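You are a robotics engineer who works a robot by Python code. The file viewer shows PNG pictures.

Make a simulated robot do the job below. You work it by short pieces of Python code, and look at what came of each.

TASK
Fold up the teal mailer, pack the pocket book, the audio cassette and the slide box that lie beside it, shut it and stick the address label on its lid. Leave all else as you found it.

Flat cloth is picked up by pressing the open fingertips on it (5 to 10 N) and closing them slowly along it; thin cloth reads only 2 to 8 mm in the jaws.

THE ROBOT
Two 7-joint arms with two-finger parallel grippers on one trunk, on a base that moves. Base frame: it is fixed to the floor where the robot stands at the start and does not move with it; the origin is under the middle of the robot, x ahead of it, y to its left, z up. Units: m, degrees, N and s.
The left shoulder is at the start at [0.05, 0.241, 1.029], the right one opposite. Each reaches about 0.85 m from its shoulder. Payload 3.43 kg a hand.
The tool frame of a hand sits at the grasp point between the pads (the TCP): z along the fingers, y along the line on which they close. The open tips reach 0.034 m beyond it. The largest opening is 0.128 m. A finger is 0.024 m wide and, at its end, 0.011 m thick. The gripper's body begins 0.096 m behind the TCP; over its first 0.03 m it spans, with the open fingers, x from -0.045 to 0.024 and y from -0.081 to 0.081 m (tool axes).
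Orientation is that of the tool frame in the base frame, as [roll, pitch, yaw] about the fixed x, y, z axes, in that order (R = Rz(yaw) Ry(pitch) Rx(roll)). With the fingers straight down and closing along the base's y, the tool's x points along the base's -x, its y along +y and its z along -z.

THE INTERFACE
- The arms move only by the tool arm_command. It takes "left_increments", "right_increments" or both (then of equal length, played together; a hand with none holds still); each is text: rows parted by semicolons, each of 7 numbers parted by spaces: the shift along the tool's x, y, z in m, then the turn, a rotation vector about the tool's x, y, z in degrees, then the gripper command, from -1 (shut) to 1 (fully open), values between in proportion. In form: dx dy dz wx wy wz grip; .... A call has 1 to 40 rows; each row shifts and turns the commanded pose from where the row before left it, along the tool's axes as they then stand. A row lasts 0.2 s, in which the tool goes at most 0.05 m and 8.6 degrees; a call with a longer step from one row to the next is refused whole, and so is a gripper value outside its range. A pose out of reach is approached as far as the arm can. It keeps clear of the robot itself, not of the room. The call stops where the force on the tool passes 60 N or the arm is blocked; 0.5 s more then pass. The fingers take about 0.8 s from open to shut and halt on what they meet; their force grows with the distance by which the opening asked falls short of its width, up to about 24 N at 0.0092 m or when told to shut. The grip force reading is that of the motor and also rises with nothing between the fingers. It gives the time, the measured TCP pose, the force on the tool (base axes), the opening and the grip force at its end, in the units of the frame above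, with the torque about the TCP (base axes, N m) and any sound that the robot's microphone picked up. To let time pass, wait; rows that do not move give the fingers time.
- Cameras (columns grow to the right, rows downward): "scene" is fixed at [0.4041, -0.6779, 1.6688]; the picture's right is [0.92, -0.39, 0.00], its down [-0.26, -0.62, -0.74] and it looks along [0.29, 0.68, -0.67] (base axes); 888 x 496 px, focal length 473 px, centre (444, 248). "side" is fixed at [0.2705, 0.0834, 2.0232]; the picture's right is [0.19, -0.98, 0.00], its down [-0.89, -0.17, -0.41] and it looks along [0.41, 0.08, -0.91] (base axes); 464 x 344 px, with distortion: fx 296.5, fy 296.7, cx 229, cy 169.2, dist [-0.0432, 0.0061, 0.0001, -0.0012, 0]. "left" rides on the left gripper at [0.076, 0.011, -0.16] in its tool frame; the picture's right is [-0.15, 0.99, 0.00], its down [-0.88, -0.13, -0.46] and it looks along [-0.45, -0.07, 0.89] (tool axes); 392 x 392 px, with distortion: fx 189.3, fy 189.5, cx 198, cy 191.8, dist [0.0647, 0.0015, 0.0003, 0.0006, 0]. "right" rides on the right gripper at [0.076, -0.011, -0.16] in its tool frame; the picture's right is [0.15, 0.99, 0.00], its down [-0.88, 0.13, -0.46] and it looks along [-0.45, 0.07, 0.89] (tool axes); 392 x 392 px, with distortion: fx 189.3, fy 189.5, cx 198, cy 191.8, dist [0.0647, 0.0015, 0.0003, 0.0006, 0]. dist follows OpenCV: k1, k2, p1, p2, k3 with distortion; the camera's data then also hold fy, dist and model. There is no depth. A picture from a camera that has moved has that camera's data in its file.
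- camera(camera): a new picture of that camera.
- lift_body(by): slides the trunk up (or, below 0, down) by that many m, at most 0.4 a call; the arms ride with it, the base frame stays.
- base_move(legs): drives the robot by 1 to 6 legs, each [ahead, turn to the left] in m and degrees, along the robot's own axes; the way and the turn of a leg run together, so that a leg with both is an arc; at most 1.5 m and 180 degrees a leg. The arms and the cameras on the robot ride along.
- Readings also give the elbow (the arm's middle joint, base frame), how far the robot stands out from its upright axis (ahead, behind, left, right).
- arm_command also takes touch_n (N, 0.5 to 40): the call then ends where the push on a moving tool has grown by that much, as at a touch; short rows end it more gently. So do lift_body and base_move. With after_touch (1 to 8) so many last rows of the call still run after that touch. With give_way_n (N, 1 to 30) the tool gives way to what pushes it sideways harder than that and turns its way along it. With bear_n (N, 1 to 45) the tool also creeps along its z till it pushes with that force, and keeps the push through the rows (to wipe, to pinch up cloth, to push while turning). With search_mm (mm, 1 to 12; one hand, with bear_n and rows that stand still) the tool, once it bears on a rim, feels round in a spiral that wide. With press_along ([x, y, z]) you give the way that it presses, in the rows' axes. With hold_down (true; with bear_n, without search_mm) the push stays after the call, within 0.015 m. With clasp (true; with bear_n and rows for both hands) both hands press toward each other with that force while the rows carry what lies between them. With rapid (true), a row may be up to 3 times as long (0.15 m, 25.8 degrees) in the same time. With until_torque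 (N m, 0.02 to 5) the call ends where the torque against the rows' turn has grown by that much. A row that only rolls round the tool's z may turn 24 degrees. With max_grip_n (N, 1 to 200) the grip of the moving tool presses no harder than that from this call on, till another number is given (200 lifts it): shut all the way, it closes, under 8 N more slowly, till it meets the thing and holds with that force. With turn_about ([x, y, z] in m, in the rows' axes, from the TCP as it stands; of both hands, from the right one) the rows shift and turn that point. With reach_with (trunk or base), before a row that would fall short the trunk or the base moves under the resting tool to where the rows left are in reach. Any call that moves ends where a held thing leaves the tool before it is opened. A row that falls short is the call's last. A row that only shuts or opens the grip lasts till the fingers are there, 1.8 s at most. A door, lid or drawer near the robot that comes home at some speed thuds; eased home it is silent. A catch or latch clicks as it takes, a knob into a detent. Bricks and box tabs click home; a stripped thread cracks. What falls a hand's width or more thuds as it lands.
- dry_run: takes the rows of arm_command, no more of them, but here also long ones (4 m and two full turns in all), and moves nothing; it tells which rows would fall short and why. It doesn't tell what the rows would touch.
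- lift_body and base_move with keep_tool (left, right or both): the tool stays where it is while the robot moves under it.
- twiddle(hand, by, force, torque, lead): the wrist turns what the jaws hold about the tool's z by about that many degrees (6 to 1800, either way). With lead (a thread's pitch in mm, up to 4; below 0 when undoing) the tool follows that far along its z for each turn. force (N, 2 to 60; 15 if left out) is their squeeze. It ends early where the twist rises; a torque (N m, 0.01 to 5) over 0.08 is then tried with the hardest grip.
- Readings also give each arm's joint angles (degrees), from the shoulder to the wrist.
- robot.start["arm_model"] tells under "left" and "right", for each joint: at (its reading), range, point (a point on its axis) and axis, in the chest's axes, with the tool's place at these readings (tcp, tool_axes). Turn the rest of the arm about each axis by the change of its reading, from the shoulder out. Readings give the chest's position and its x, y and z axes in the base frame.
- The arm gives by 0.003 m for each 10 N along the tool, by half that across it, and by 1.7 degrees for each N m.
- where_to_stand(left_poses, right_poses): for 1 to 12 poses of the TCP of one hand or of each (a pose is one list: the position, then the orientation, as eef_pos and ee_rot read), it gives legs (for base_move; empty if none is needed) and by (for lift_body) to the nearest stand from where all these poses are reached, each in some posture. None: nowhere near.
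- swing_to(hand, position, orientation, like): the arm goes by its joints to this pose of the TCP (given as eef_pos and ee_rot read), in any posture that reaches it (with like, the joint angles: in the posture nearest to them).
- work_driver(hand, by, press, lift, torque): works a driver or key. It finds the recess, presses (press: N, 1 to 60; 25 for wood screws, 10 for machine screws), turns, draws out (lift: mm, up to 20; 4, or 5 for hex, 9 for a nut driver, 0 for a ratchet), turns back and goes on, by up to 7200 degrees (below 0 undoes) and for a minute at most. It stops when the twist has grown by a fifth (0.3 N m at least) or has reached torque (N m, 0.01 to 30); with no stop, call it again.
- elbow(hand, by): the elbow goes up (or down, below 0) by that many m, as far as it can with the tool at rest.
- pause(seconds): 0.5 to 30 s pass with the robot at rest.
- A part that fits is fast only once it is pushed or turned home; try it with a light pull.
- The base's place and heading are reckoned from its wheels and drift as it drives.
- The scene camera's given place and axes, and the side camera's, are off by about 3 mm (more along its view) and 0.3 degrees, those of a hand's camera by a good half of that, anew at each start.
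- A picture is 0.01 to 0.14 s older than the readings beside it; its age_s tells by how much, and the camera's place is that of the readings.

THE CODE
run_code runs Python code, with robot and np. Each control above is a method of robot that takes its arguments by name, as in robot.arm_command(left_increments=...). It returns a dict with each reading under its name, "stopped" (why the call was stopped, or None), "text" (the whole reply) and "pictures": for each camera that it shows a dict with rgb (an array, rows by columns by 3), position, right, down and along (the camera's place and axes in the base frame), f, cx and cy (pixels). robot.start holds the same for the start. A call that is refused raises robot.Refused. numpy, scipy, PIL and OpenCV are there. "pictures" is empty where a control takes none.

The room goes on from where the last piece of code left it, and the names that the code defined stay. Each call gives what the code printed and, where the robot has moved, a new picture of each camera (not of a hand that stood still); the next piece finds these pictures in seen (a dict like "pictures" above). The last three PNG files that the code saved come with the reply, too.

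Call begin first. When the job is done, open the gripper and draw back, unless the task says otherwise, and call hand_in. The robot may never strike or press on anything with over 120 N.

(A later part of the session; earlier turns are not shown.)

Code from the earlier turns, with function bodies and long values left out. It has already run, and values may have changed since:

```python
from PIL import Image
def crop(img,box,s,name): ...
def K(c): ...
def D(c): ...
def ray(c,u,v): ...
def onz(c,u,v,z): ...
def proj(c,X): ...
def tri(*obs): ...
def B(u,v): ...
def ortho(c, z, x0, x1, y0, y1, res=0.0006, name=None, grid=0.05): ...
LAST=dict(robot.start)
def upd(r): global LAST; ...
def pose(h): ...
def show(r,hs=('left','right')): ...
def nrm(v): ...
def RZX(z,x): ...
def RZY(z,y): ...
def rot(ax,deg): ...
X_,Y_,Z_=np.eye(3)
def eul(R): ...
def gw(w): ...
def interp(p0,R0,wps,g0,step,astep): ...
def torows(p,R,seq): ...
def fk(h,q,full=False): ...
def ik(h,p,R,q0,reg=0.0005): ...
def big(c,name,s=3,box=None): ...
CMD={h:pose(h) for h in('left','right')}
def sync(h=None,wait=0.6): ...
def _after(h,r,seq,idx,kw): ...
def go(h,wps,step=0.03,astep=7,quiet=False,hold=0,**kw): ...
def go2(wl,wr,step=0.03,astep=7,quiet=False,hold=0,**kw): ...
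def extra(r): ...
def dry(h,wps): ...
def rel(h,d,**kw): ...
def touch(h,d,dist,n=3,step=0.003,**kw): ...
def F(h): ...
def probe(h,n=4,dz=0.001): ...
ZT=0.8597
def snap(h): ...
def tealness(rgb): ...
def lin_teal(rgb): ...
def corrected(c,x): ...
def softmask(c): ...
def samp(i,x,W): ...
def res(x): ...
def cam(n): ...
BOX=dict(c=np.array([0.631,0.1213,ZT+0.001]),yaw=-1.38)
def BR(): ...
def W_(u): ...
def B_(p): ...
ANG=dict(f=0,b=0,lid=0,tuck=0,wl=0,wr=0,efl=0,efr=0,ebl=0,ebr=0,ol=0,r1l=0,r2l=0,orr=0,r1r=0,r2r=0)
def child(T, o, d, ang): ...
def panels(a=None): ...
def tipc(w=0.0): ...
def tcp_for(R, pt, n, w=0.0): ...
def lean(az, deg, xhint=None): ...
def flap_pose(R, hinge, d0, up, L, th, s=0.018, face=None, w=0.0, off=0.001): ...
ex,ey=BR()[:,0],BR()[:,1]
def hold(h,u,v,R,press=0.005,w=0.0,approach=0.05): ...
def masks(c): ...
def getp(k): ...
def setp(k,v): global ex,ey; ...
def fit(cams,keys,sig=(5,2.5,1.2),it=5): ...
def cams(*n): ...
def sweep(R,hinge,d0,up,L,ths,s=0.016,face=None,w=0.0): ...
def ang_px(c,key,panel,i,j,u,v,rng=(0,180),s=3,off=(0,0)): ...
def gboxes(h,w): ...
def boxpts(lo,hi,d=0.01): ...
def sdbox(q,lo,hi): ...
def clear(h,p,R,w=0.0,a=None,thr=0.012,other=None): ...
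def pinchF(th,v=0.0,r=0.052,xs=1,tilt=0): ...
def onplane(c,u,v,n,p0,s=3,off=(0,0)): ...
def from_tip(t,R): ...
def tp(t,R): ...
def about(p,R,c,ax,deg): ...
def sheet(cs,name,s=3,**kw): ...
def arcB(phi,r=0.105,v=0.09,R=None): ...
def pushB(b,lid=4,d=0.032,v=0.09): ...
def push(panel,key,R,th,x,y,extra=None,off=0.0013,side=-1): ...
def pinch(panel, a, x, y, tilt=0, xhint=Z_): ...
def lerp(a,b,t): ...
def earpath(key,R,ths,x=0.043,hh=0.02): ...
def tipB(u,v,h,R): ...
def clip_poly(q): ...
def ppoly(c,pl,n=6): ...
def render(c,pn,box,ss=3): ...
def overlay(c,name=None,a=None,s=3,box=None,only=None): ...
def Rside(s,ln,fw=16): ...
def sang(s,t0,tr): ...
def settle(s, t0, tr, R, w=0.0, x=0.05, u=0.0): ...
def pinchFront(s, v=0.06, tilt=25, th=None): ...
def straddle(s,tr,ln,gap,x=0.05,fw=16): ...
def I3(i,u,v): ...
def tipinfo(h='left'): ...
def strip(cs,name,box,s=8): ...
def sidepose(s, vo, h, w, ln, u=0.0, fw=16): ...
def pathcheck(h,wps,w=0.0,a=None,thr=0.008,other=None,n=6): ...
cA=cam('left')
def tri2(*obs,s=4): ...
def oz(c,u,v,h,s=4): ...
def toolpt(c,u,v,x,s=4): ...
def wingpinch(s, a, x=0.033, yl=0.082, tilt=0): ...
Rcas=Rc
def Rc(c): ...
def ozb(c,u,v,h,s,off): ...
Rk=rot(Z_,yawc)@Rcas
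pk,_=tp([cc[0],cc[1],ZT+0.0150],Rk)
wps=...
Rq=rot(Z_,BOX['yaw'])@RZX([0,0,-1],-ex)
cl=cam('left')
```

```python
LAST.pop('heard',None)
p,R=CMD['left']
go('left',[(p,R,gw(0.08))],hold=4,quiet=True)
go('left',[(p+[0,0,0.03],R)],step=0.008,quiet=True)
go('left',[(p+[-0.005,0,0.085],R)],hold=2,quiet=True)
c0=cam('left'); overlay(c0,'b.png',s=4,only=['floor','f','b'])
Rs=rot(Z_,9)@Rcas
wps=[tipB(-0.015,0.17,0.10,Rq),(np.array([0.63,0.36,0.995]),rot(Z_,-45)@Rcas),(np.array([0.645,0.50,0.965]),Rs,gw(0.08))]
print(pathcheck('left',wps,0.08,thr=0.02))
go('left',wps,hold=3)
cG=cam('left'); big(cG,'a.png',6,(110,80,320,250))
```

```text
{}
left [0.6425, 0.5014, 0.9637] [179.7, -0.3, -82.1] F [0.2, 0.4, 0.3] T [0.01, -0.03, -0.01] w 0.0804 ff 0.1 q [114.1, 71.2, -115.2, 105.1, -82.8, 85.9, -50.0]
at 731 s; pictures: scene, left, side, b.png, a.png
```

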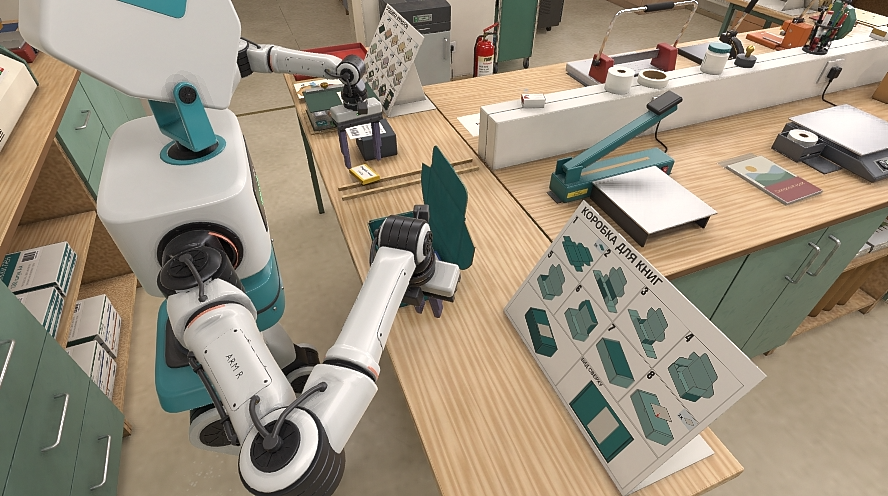

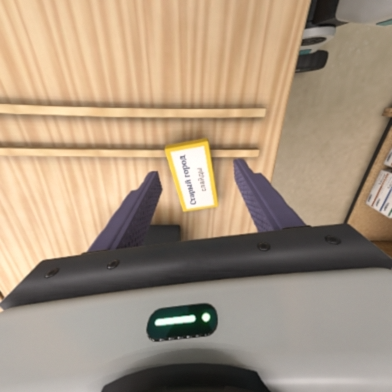

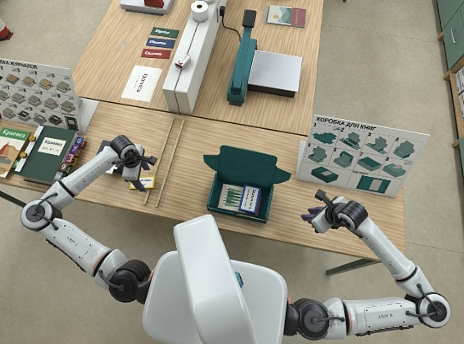

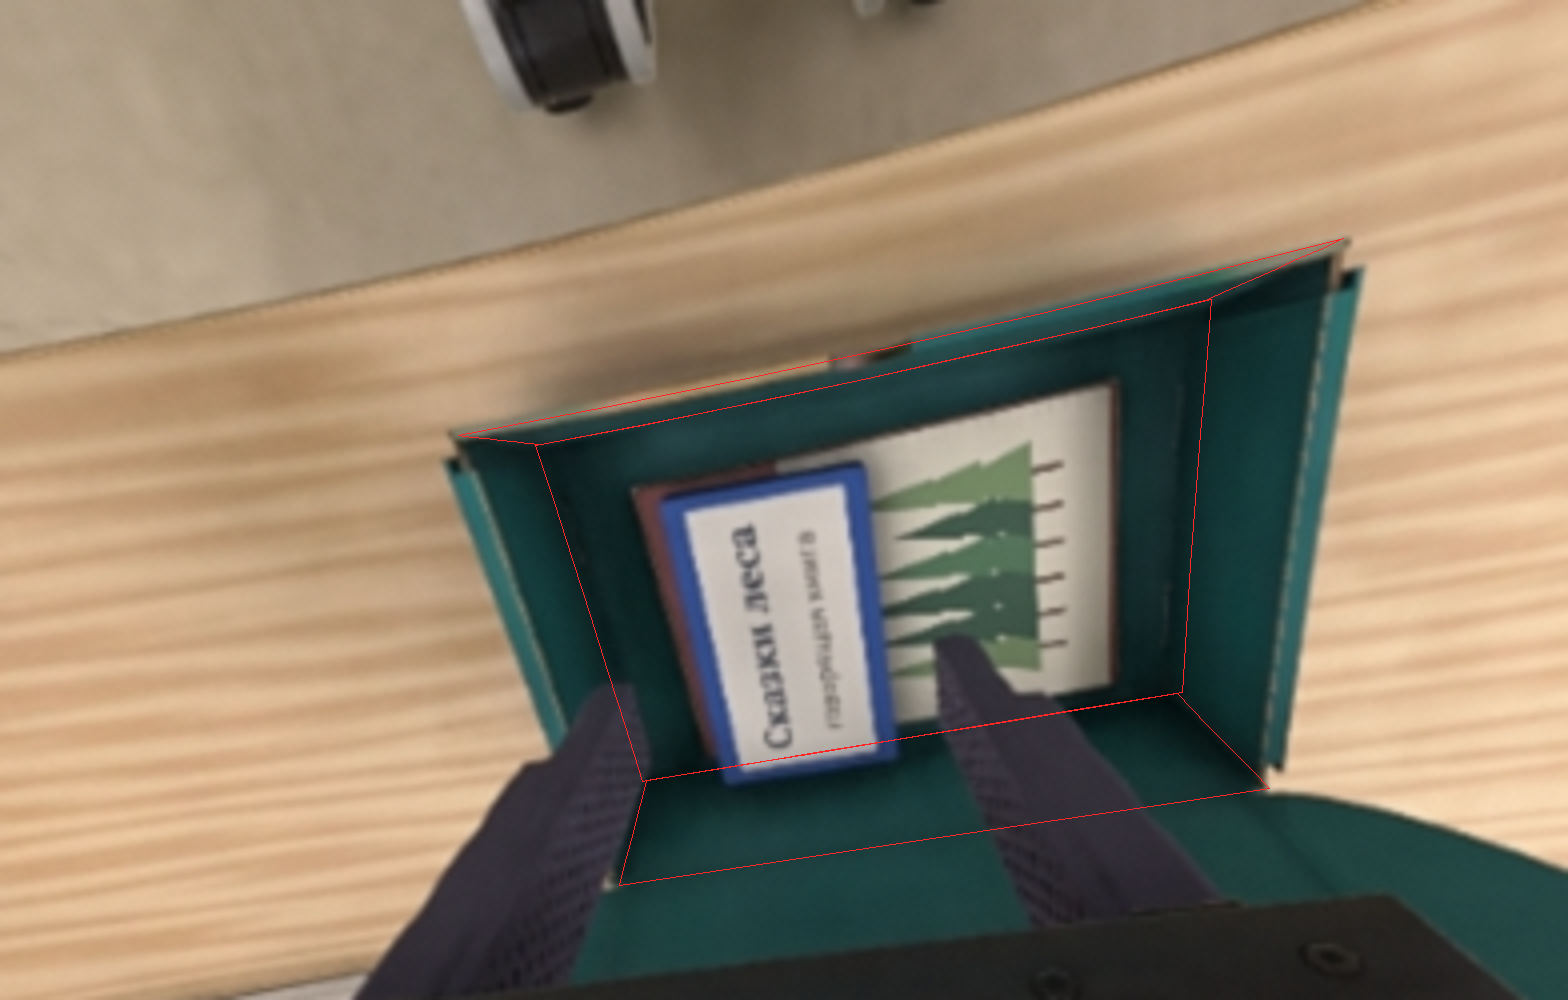

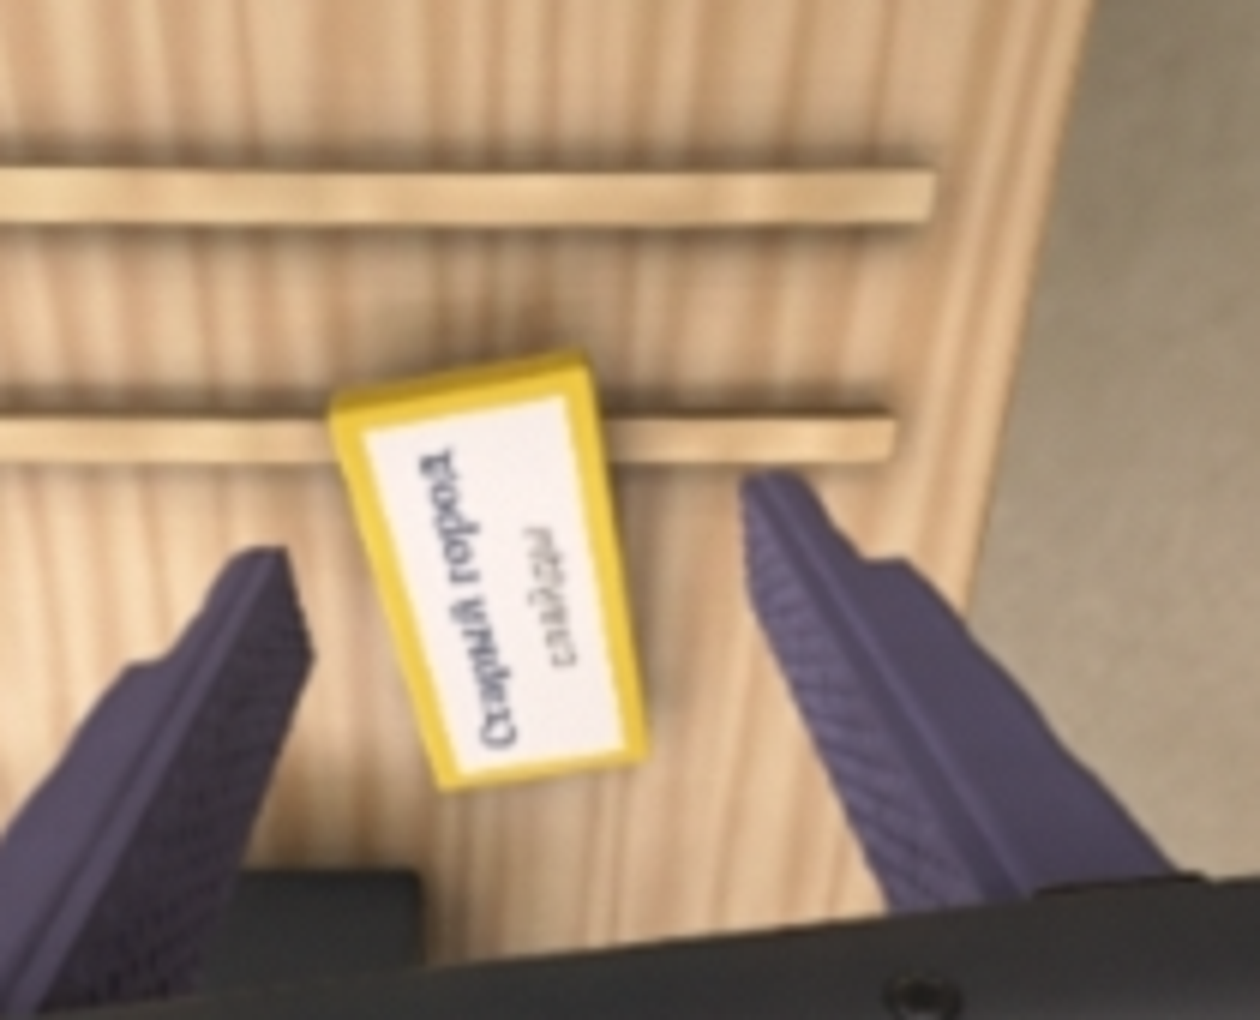

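```python
g=lambda u,v:(cG,(u/6+110)*4,(v/6+80)*4)
Q=np.array([tri2((cA,811,457),g(329,414)),tri2((cA,860,621),g(591,368)),tri2((cA,603,699),g(647,760)),tri2((cA,539,558),g(441,793))]); print(Q)
Q2=np.array([tri2((cA,804,483),g(361,432)),tri2((cA,843,607),g(567,393)),tri2((cA,609,682),g(627,751)),tri2((cA,557,570),g(460,775))]); print(Q2)
cs0=(Q[:,:3].mean(0)+Q2[:,:3].mean(0))/2; e=(Q[3,:3]-Q[0,:3]+Q[2,:3]-Q[1,:3])/2; print(cs0,e,np.linalg.norm(e),np.degrees(np.arctan2(-e[0],e[1])),np.degrees(np.arcsin(e[2]/np.linalg.norm(e))))
print(LAST['left_elbow'])
```

```text
[[0.6837 0.4827 0.0234 0.0003]
 [0.6285 0.473  0.0255 0.0004]
 [0.6118 0.5731 0.0163 0.0001]
 [0.6651 0.5834 0.0146 0.0004]]
[[0.6766 0.4859 0.0263 0.    ]
 [0.6336 0.4784 0.0231 0.0007]
 [0.6177 0.5692 0.0178 0.0006]
 [0.6601 0.5786 0.0137 0.0004]]
[0.6471 0.528  0.0201] [-0.0176  0.1004 -0.009 ] 0.1023361250976409 9.970536904972906 -5.045423234468188
[0.382, 0.6441, 1.2164]
at 731 s; pictures: none, as the robot has not moved
```

```python
sync('left',wait=0)
Rs=rot(Z_,10.7)@lean(90,6,xhint=-ey)
ps,_=tp([0.647,0.527,ZT+0.0105],Rs)
go('left',[(ps-Rs[:,2]*0.03,Rs,gw(0.074))],hold=3)
go('left',[(ps,Rs)],step=0.005,hold=3)
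big(cam('left'),'a.png',4,(0,0,392,260))
go('left',[(ps,Rs,gw(0.062))],hold=2,quiet=True); go('left',[(ps,Rs,-1)],hold=3)
rel('left',[0,0,0.025],step=0.007,hold=1)
big(cam('left'),'b.png',4,(0,0,392,260))
```

```text
left [0.6481, 0.5319, 0.9354] [-179.9, -5.4, -80.7] F [0.2, 0.3, 0.4] T [0.01, 0.04, -0.01] w 0.0743 ff 0.2 q [110.3, 75.6, -115.6, 100.0, -81.4, 80.3, -58.3]
left [0.6506, 0.5308, 0.9048] [-179.8, -5.3, -80.7] F [0.1, 0.4, 0.2] T [-0.04, 0.02, 0.01] w 0.0743 ff 0.0 q [106.9, 74.4, -118.0, 99.2, -82.6, 74.8, -58.5]
left [0.6506, 0.5308, 0.9049] [-179.8, -5.3, -80.7] F [0.7, -0.2, 0.7] T [-0.01, 0.01, -0.01] w 0.0552 ff 23.9 q [106.9, 74.5, -117.9, 99.2, -82.7, 74.8, -58.5]
left [0.6481, 0.5299, 0.93] [-179.8, -5.3, -80.7] F [-0.5, -0.1, 0.3] T [0.04, 0.01, 0.0] w 0.0552 ff 23.6 q [109.2, 75.4, -116.0, 100.2, -81.9, 78.9, -58.0]
at 738 s; pictures: scene, left, side, a.png, b.png
```

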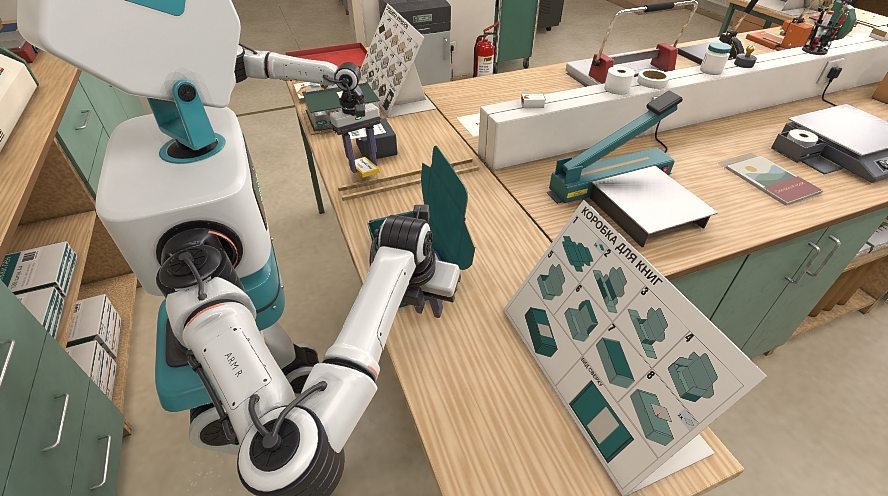

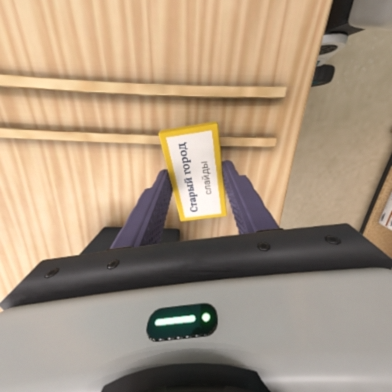

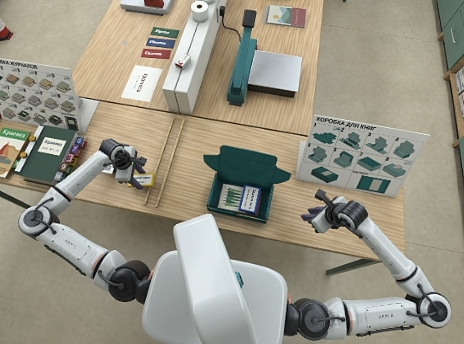

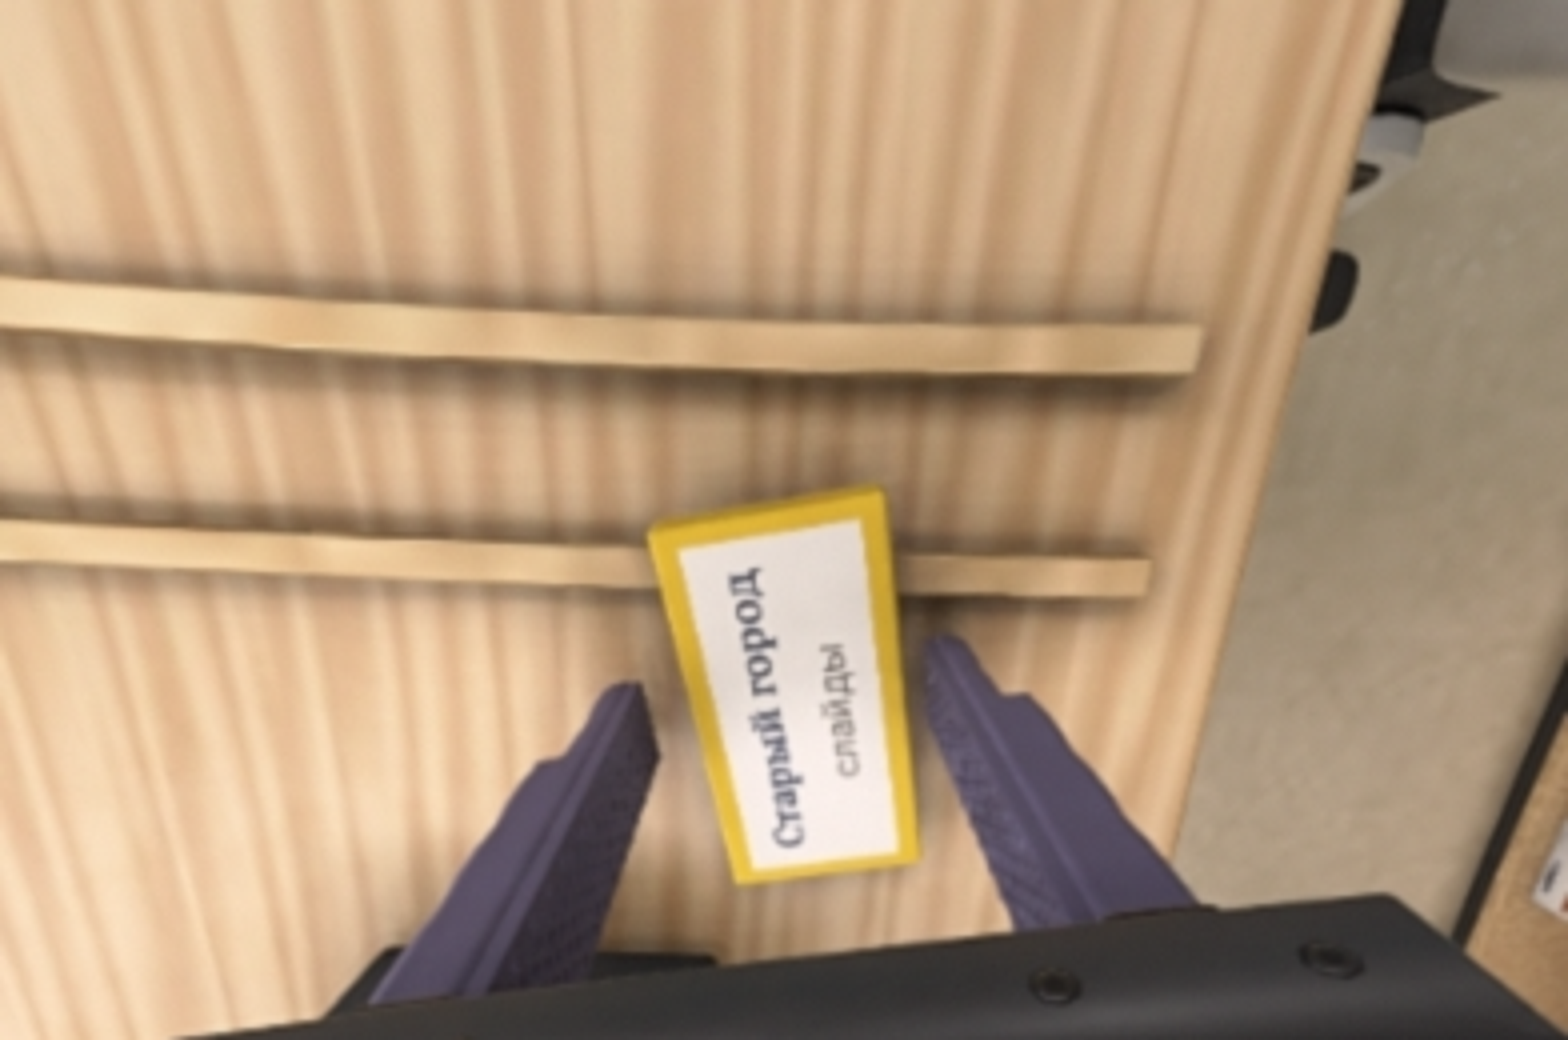

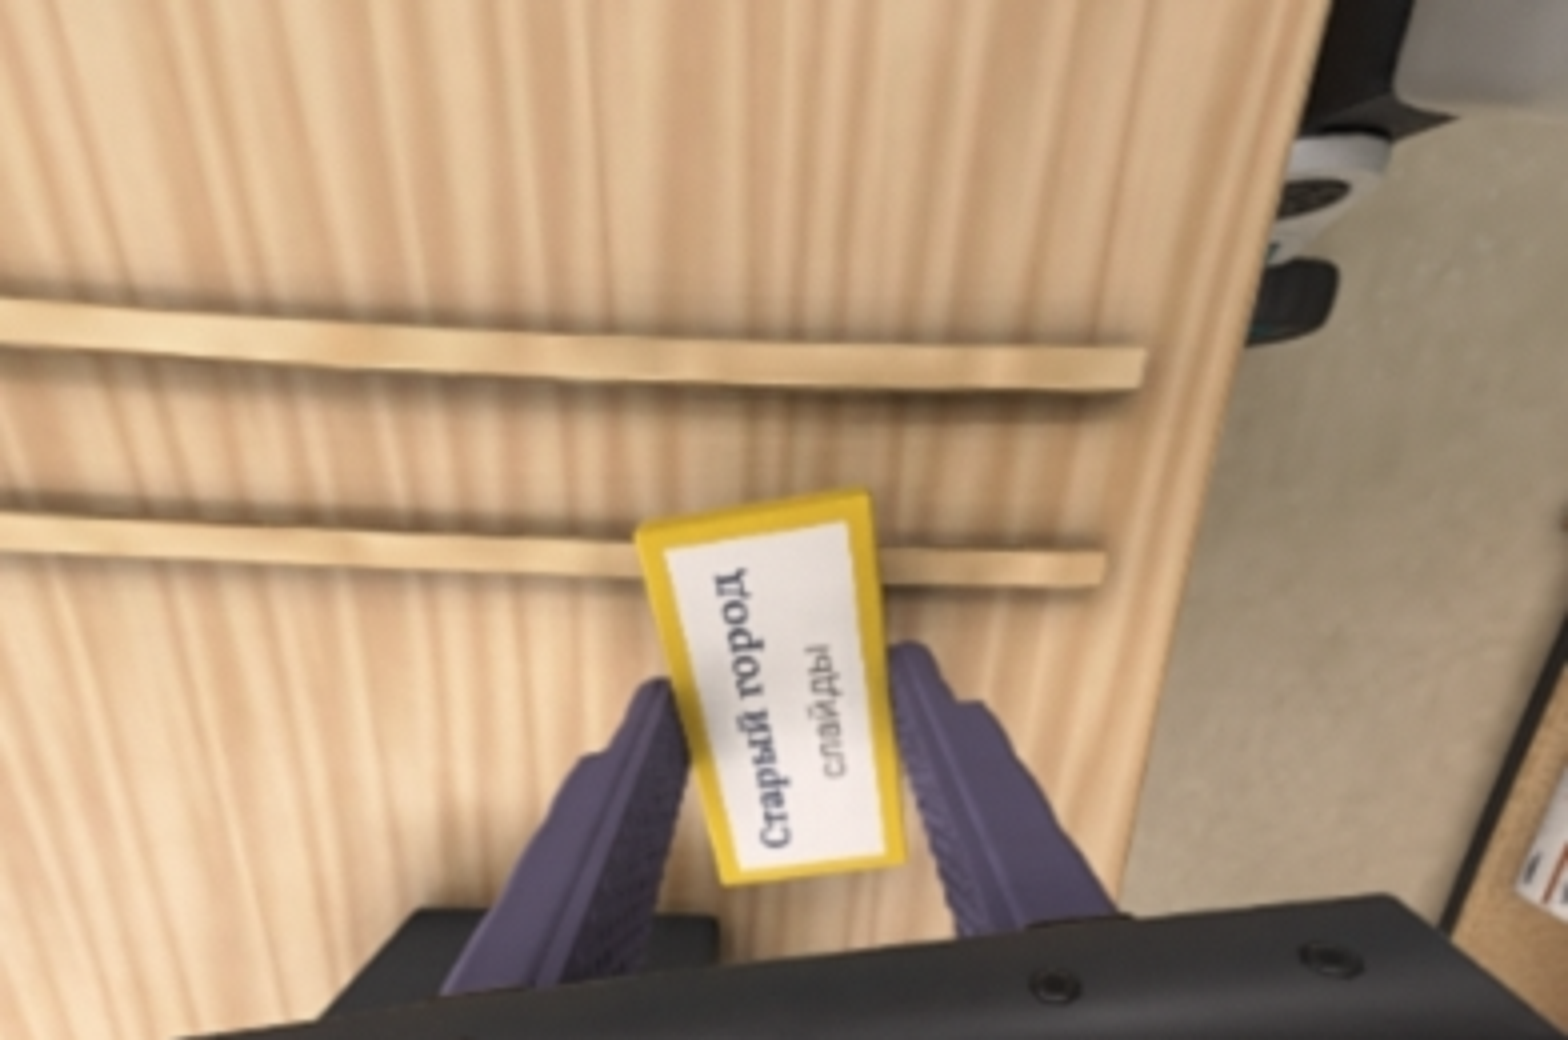

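```python
Rq2=rot(Z_,BOX['yaw']+1.2)@RZX([0,0,-1],-ex)
wps=[(np.array([0.64,0.49,0.995]),Rcas),(np.array([0.63,0.36,0.995]),rot(Z_,-45)@Rcas),tipB(-0.015,0.17,0.10,Rq2),tipB(0.005,0.047,0.09,Rq2)]
print(pathcheck('left',wps,0.055,thr=0.02))
go('left',wps,step=0.025,hold=3); tipinfo()
go('left',[tipB(0.005,0.047,0.03,Rq2)],step=0.008,hold=2,quiet=True); tipinfo()
r=go('left',[tipB(0.005,0.047,0.012,Rq2)],step=0.0015,touch_n=3,hold=1); tipinfo()
cl=cam('left'); overlay(cl,'a.png',s=4,only=['floor','f','b'])
```

```text
{}
left [0.6628, 0.1629, 0.9837] [-179.9, 0.0, 177.7] F [0.6, 0.0, -1.1] T [0.01, -0.01, 0.0] w 0.0552 ff 24.3 q [106.7, 19.3, -103.0, 95.3, -74.8, 81.4, -109.1]
w 0.0552 tips [ 8.8 76.7 89. ] [ 8.3 21.5 89. ] F [0.6, 0.0, -1.1] T [0.01, -0.01, 0.0] ff 24.3
w 0.0552 tips [ 7.6 76.3 28.5] [ 7.  21.1 28.5] F [-0.6, -0.6, 0.6] T [0.01, 0.01, 0.01] ff 23.5
left [0.6637, 0.1619, 0.9183] [-179.9, 0.0, 177.7] F [0.7, 0.5, 0.5] T [0.0, -0.07, 0.01] w 0.0552 ff 23.7 q [100.7, 18.4, -107.8, 95.5, -81.0, 74.8, -107.7]
STOPPED stopped in row 7 (left hand): the force on the tool changed by as much as was asked; the commanded pose now lies on the row's line, as far along as the tool got
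w 0.0552 tips [ 9.8 75.7 23.6] [ 9.3 20.5 23.6] F [0.7, 0.5, 0.5] T [0.0, -0.07, 0.01] ff 23.7
at 748 s; pictures: scene, left, side, a.png
```

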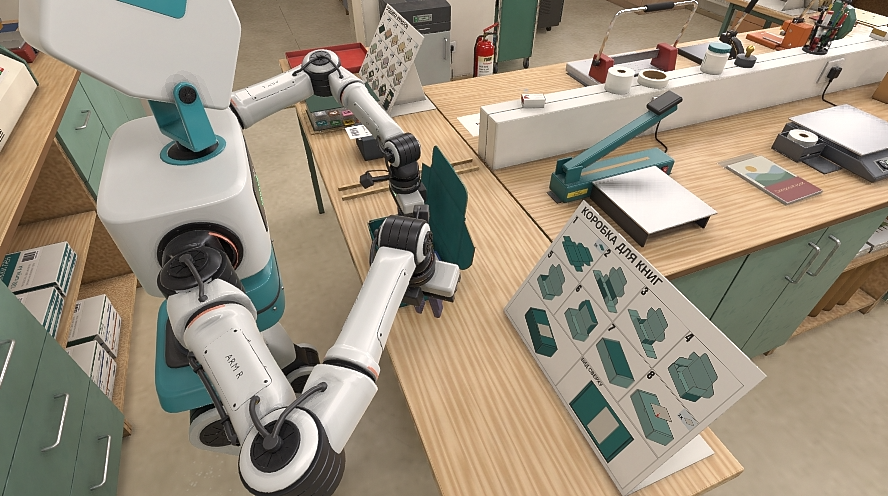

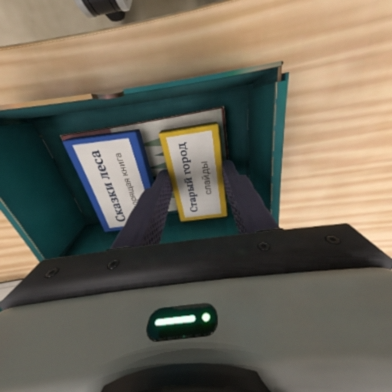

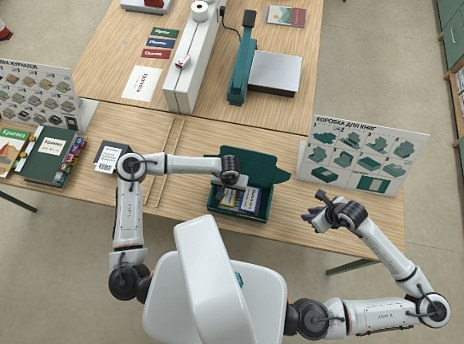

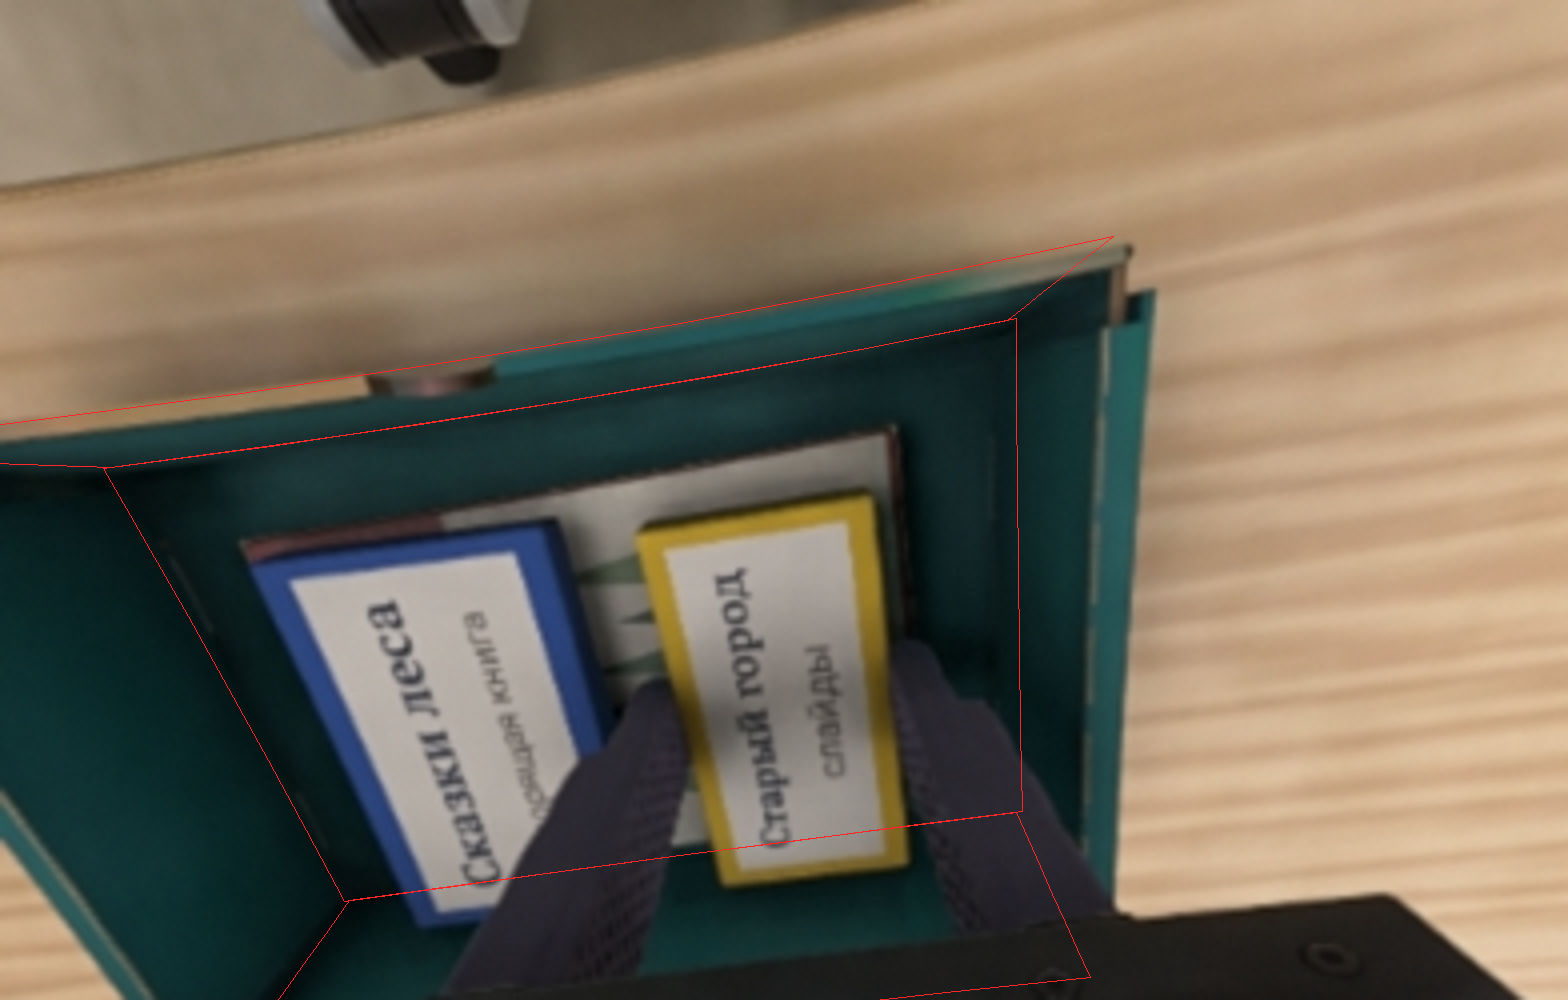

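```python
p,R=CMD['left']
go('left',[(p,R,gw(0.065))],hold=4,quiet=True)
go('left',[(p+[0,0,0.03],R)],step=0.008,quiet=True)
go('left',[(p+[-0.012,0,0.08],R),tipB(0.0,0.0,0.10,R)],hold=2,quiet=True)
c0=cam('left')
im=np.clip(c0['rgb'].astype(float)*1.8,0,255).astype(np.uint8)
Image.fromarray(im).crop((70,50,340,240)).resize((270*6,190*6),Image.BICUBIC).save('a.png')
```

```text
at 752 s; pictures: scene, left, side, a.png
```

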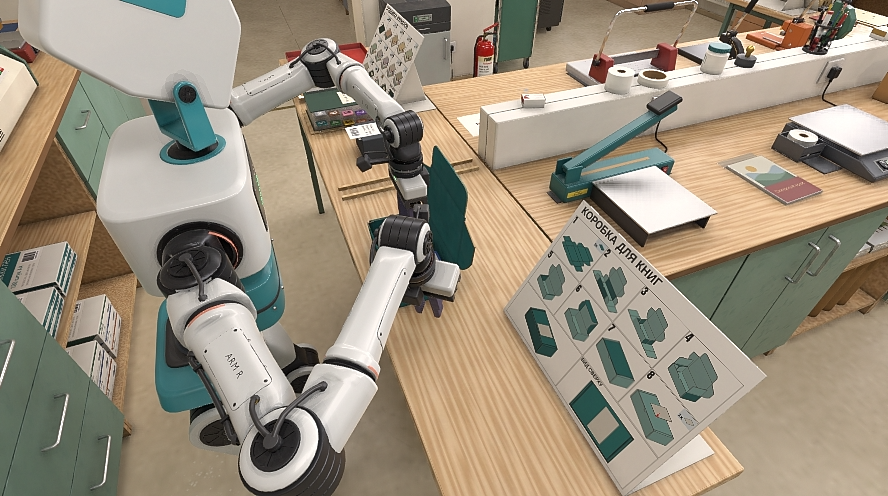

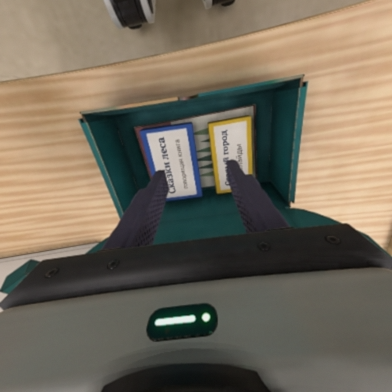

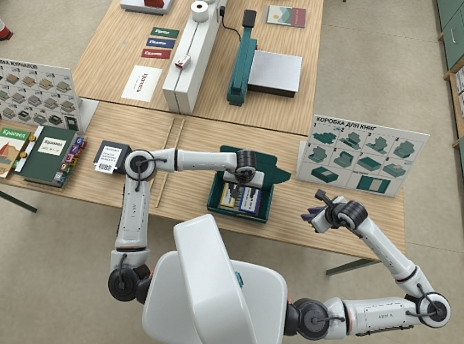

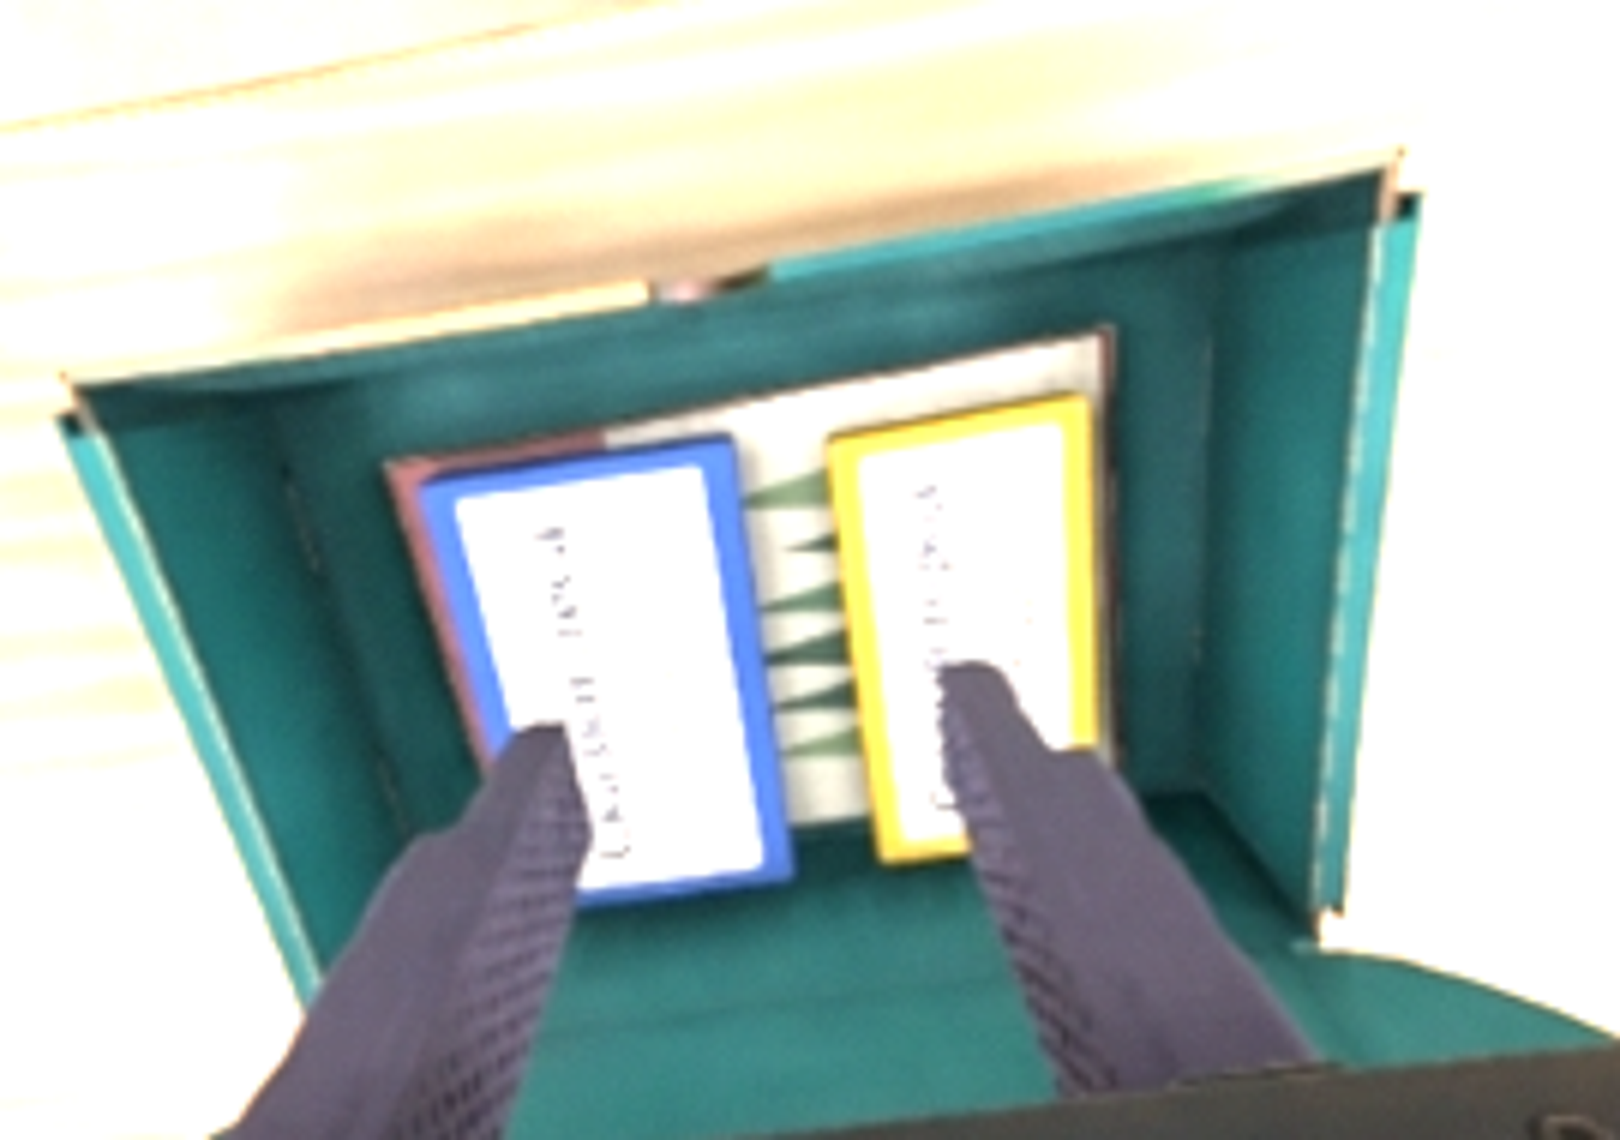

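```python
sync('left',wait=0.5)
fit([cam('left'),cam('right'),cam('side')],['x','y','yaw','f','b','lid'])
def rimpose(s,h,u=0.0,ln=12):
    R=rot(Z_,BOX['yaw']+1.2)@rot(ex,s*ln)@RZX([0,0,-1],-ex)
    yv=R[:,1]*np.sign(R[:,1]@ey)*s     # tool y pointing outward
    tip=W_([u,s*0.1095,h])+yv*0.0055   # the inner fingertip's middle on the rim's inner edge
    return tp(tip,R)
def rimtouch(s):
    p,R=rimpose(s,0.079); go('left',[(p,R,-1)],hold=3,quiet=True)
    r=go('left',[rimpose(s,0.066)],step=0.0008,touch_n=2.5,quiet=True)
    p,R=pose('left'); yv=R[:,1]*np.sign(R[:,1]@ey)*s
    print('rim',s,np.round(B_(p+R[:,2]*0.034-yv*0.0055)*1000,1),LAST['left_force'])
print(clear('left',*rimpose(1,0.073),0,thr=0.02),clear('left',*rimpose(-1,0.073),0,thr=0.03,other=(*CMD['right'],0.024)))
go('left',[(*rimpose(1,0.095),-1)],hold=2,quiet=True)
rimtouch(1)
c0=cam('left')
for i in range(5):
    rel('left',[0,0,-0.003],hold=2,quiet=True); tipinfo()
    if LAST['left_force'][2]>27: break
r=upd(robot.pause(seconds=8)); extra(r); tipinfo()
c1=cam('left')
rimtouch(1)
big(c0,'a.png',4,(0,0,392,260)); big(c1,'b.png',4,(0,0,392,260))
```

```text
fit {'x': (652.9, 0.3), 'y': (114.2, 0.1), 'yaw': (-2.0, 0.1), 'f': (84.1, 0.3), 'b': (83.7, 0.4), 'lid': (1.6, 0.6)} res 5242
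['efl/tip-1:15', 'ebl/tip-1:14', 'ol/tip1:3', 'r1l/tip-1:2', 'r2l/tip-1:2'] ['efr/tip1:15', 'ebr/tip1:15', 'orr/tip-1:3', 'r1r/tip1:2', 'r2r/tip1:2']
left [0.6574, 0.2226, 0.9674] [167.8, 0.0, 177.3] F [0.5, -0.3, 0.2] T [0.01, 0.03, -0.02] w 0.0001 ff 17.6 q [108.3, 20.3, -108.9, 98.8, -78.4, 87.3, -108.4]
STOPPED stopped in row 12 (left hand): the force on the tool changed by as much as was asked; the commanded pose now lies on the row's line, as far along as the tool got
rim 1 [  0.8 110.3  72.3] [0.5, -0.3, 0.2]
w 0.0001 tips [  0.9 115.8  73.2] [  0.9 115.7  73.2] F [-0.9, 0.3, 4.2] T [0.02, 0.07, 0.02] ff 17.3
w 0.0001 tips [ -0.5 114.9  72.5] [ -0.5 114.8  72.5] F [-0.7, -0.3, 10.3] T [0.03, 0.16, 0.01] ff 18.0
w 0.0001 tips [ -0.3 114.6  72.2] [ -0.3 114.5  72.2] F [-1.1, 0.9, 17.7] T [0.12, 0.17, 0.0] ff 17.2
w 0.0001 tips [  0.1 114.2  71.4] [  0.1 114.1  71.4] F [-0.4, 0.2, 23.5] T [0.12, 0.22, -0.05] ff 17.2
w 0.0001 tips [  0.  113.7  71. ] [  0.  113.6  71. ] F [-2.5, 1.7, 26.1] T [0.2, 0.29, 0.01] ff 17.9
w 0.0001 tips [  0.1 113.8  72.6] [  0.1 113.7  72.6] F [-2.0, 2.1, 26.4] T [0.21, 0.29, 0.0] ff 17.3
left [0.6547, 0.2212, 0.9651] [167.8, 0.0, 177.3] F [0.9, 1.0, 1.1] T [-0.03, 0.0, 0.02] w 0.0001 ff 17.8 q [107.7, 20.2, -108.5, 98.8, -78.8, 87.5, -108.1]
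STOPPED stopped in row 11 (left hand): the force on the tool changed by as much as was asked; the commanded pose now lies on the row's line, as far along as the tool got
rim 1 [ -1.8 108.8  70. ] [0.9, 1.0, 1.1]
at 773 s; pictures: scene, left, side, a.png, b.png
```

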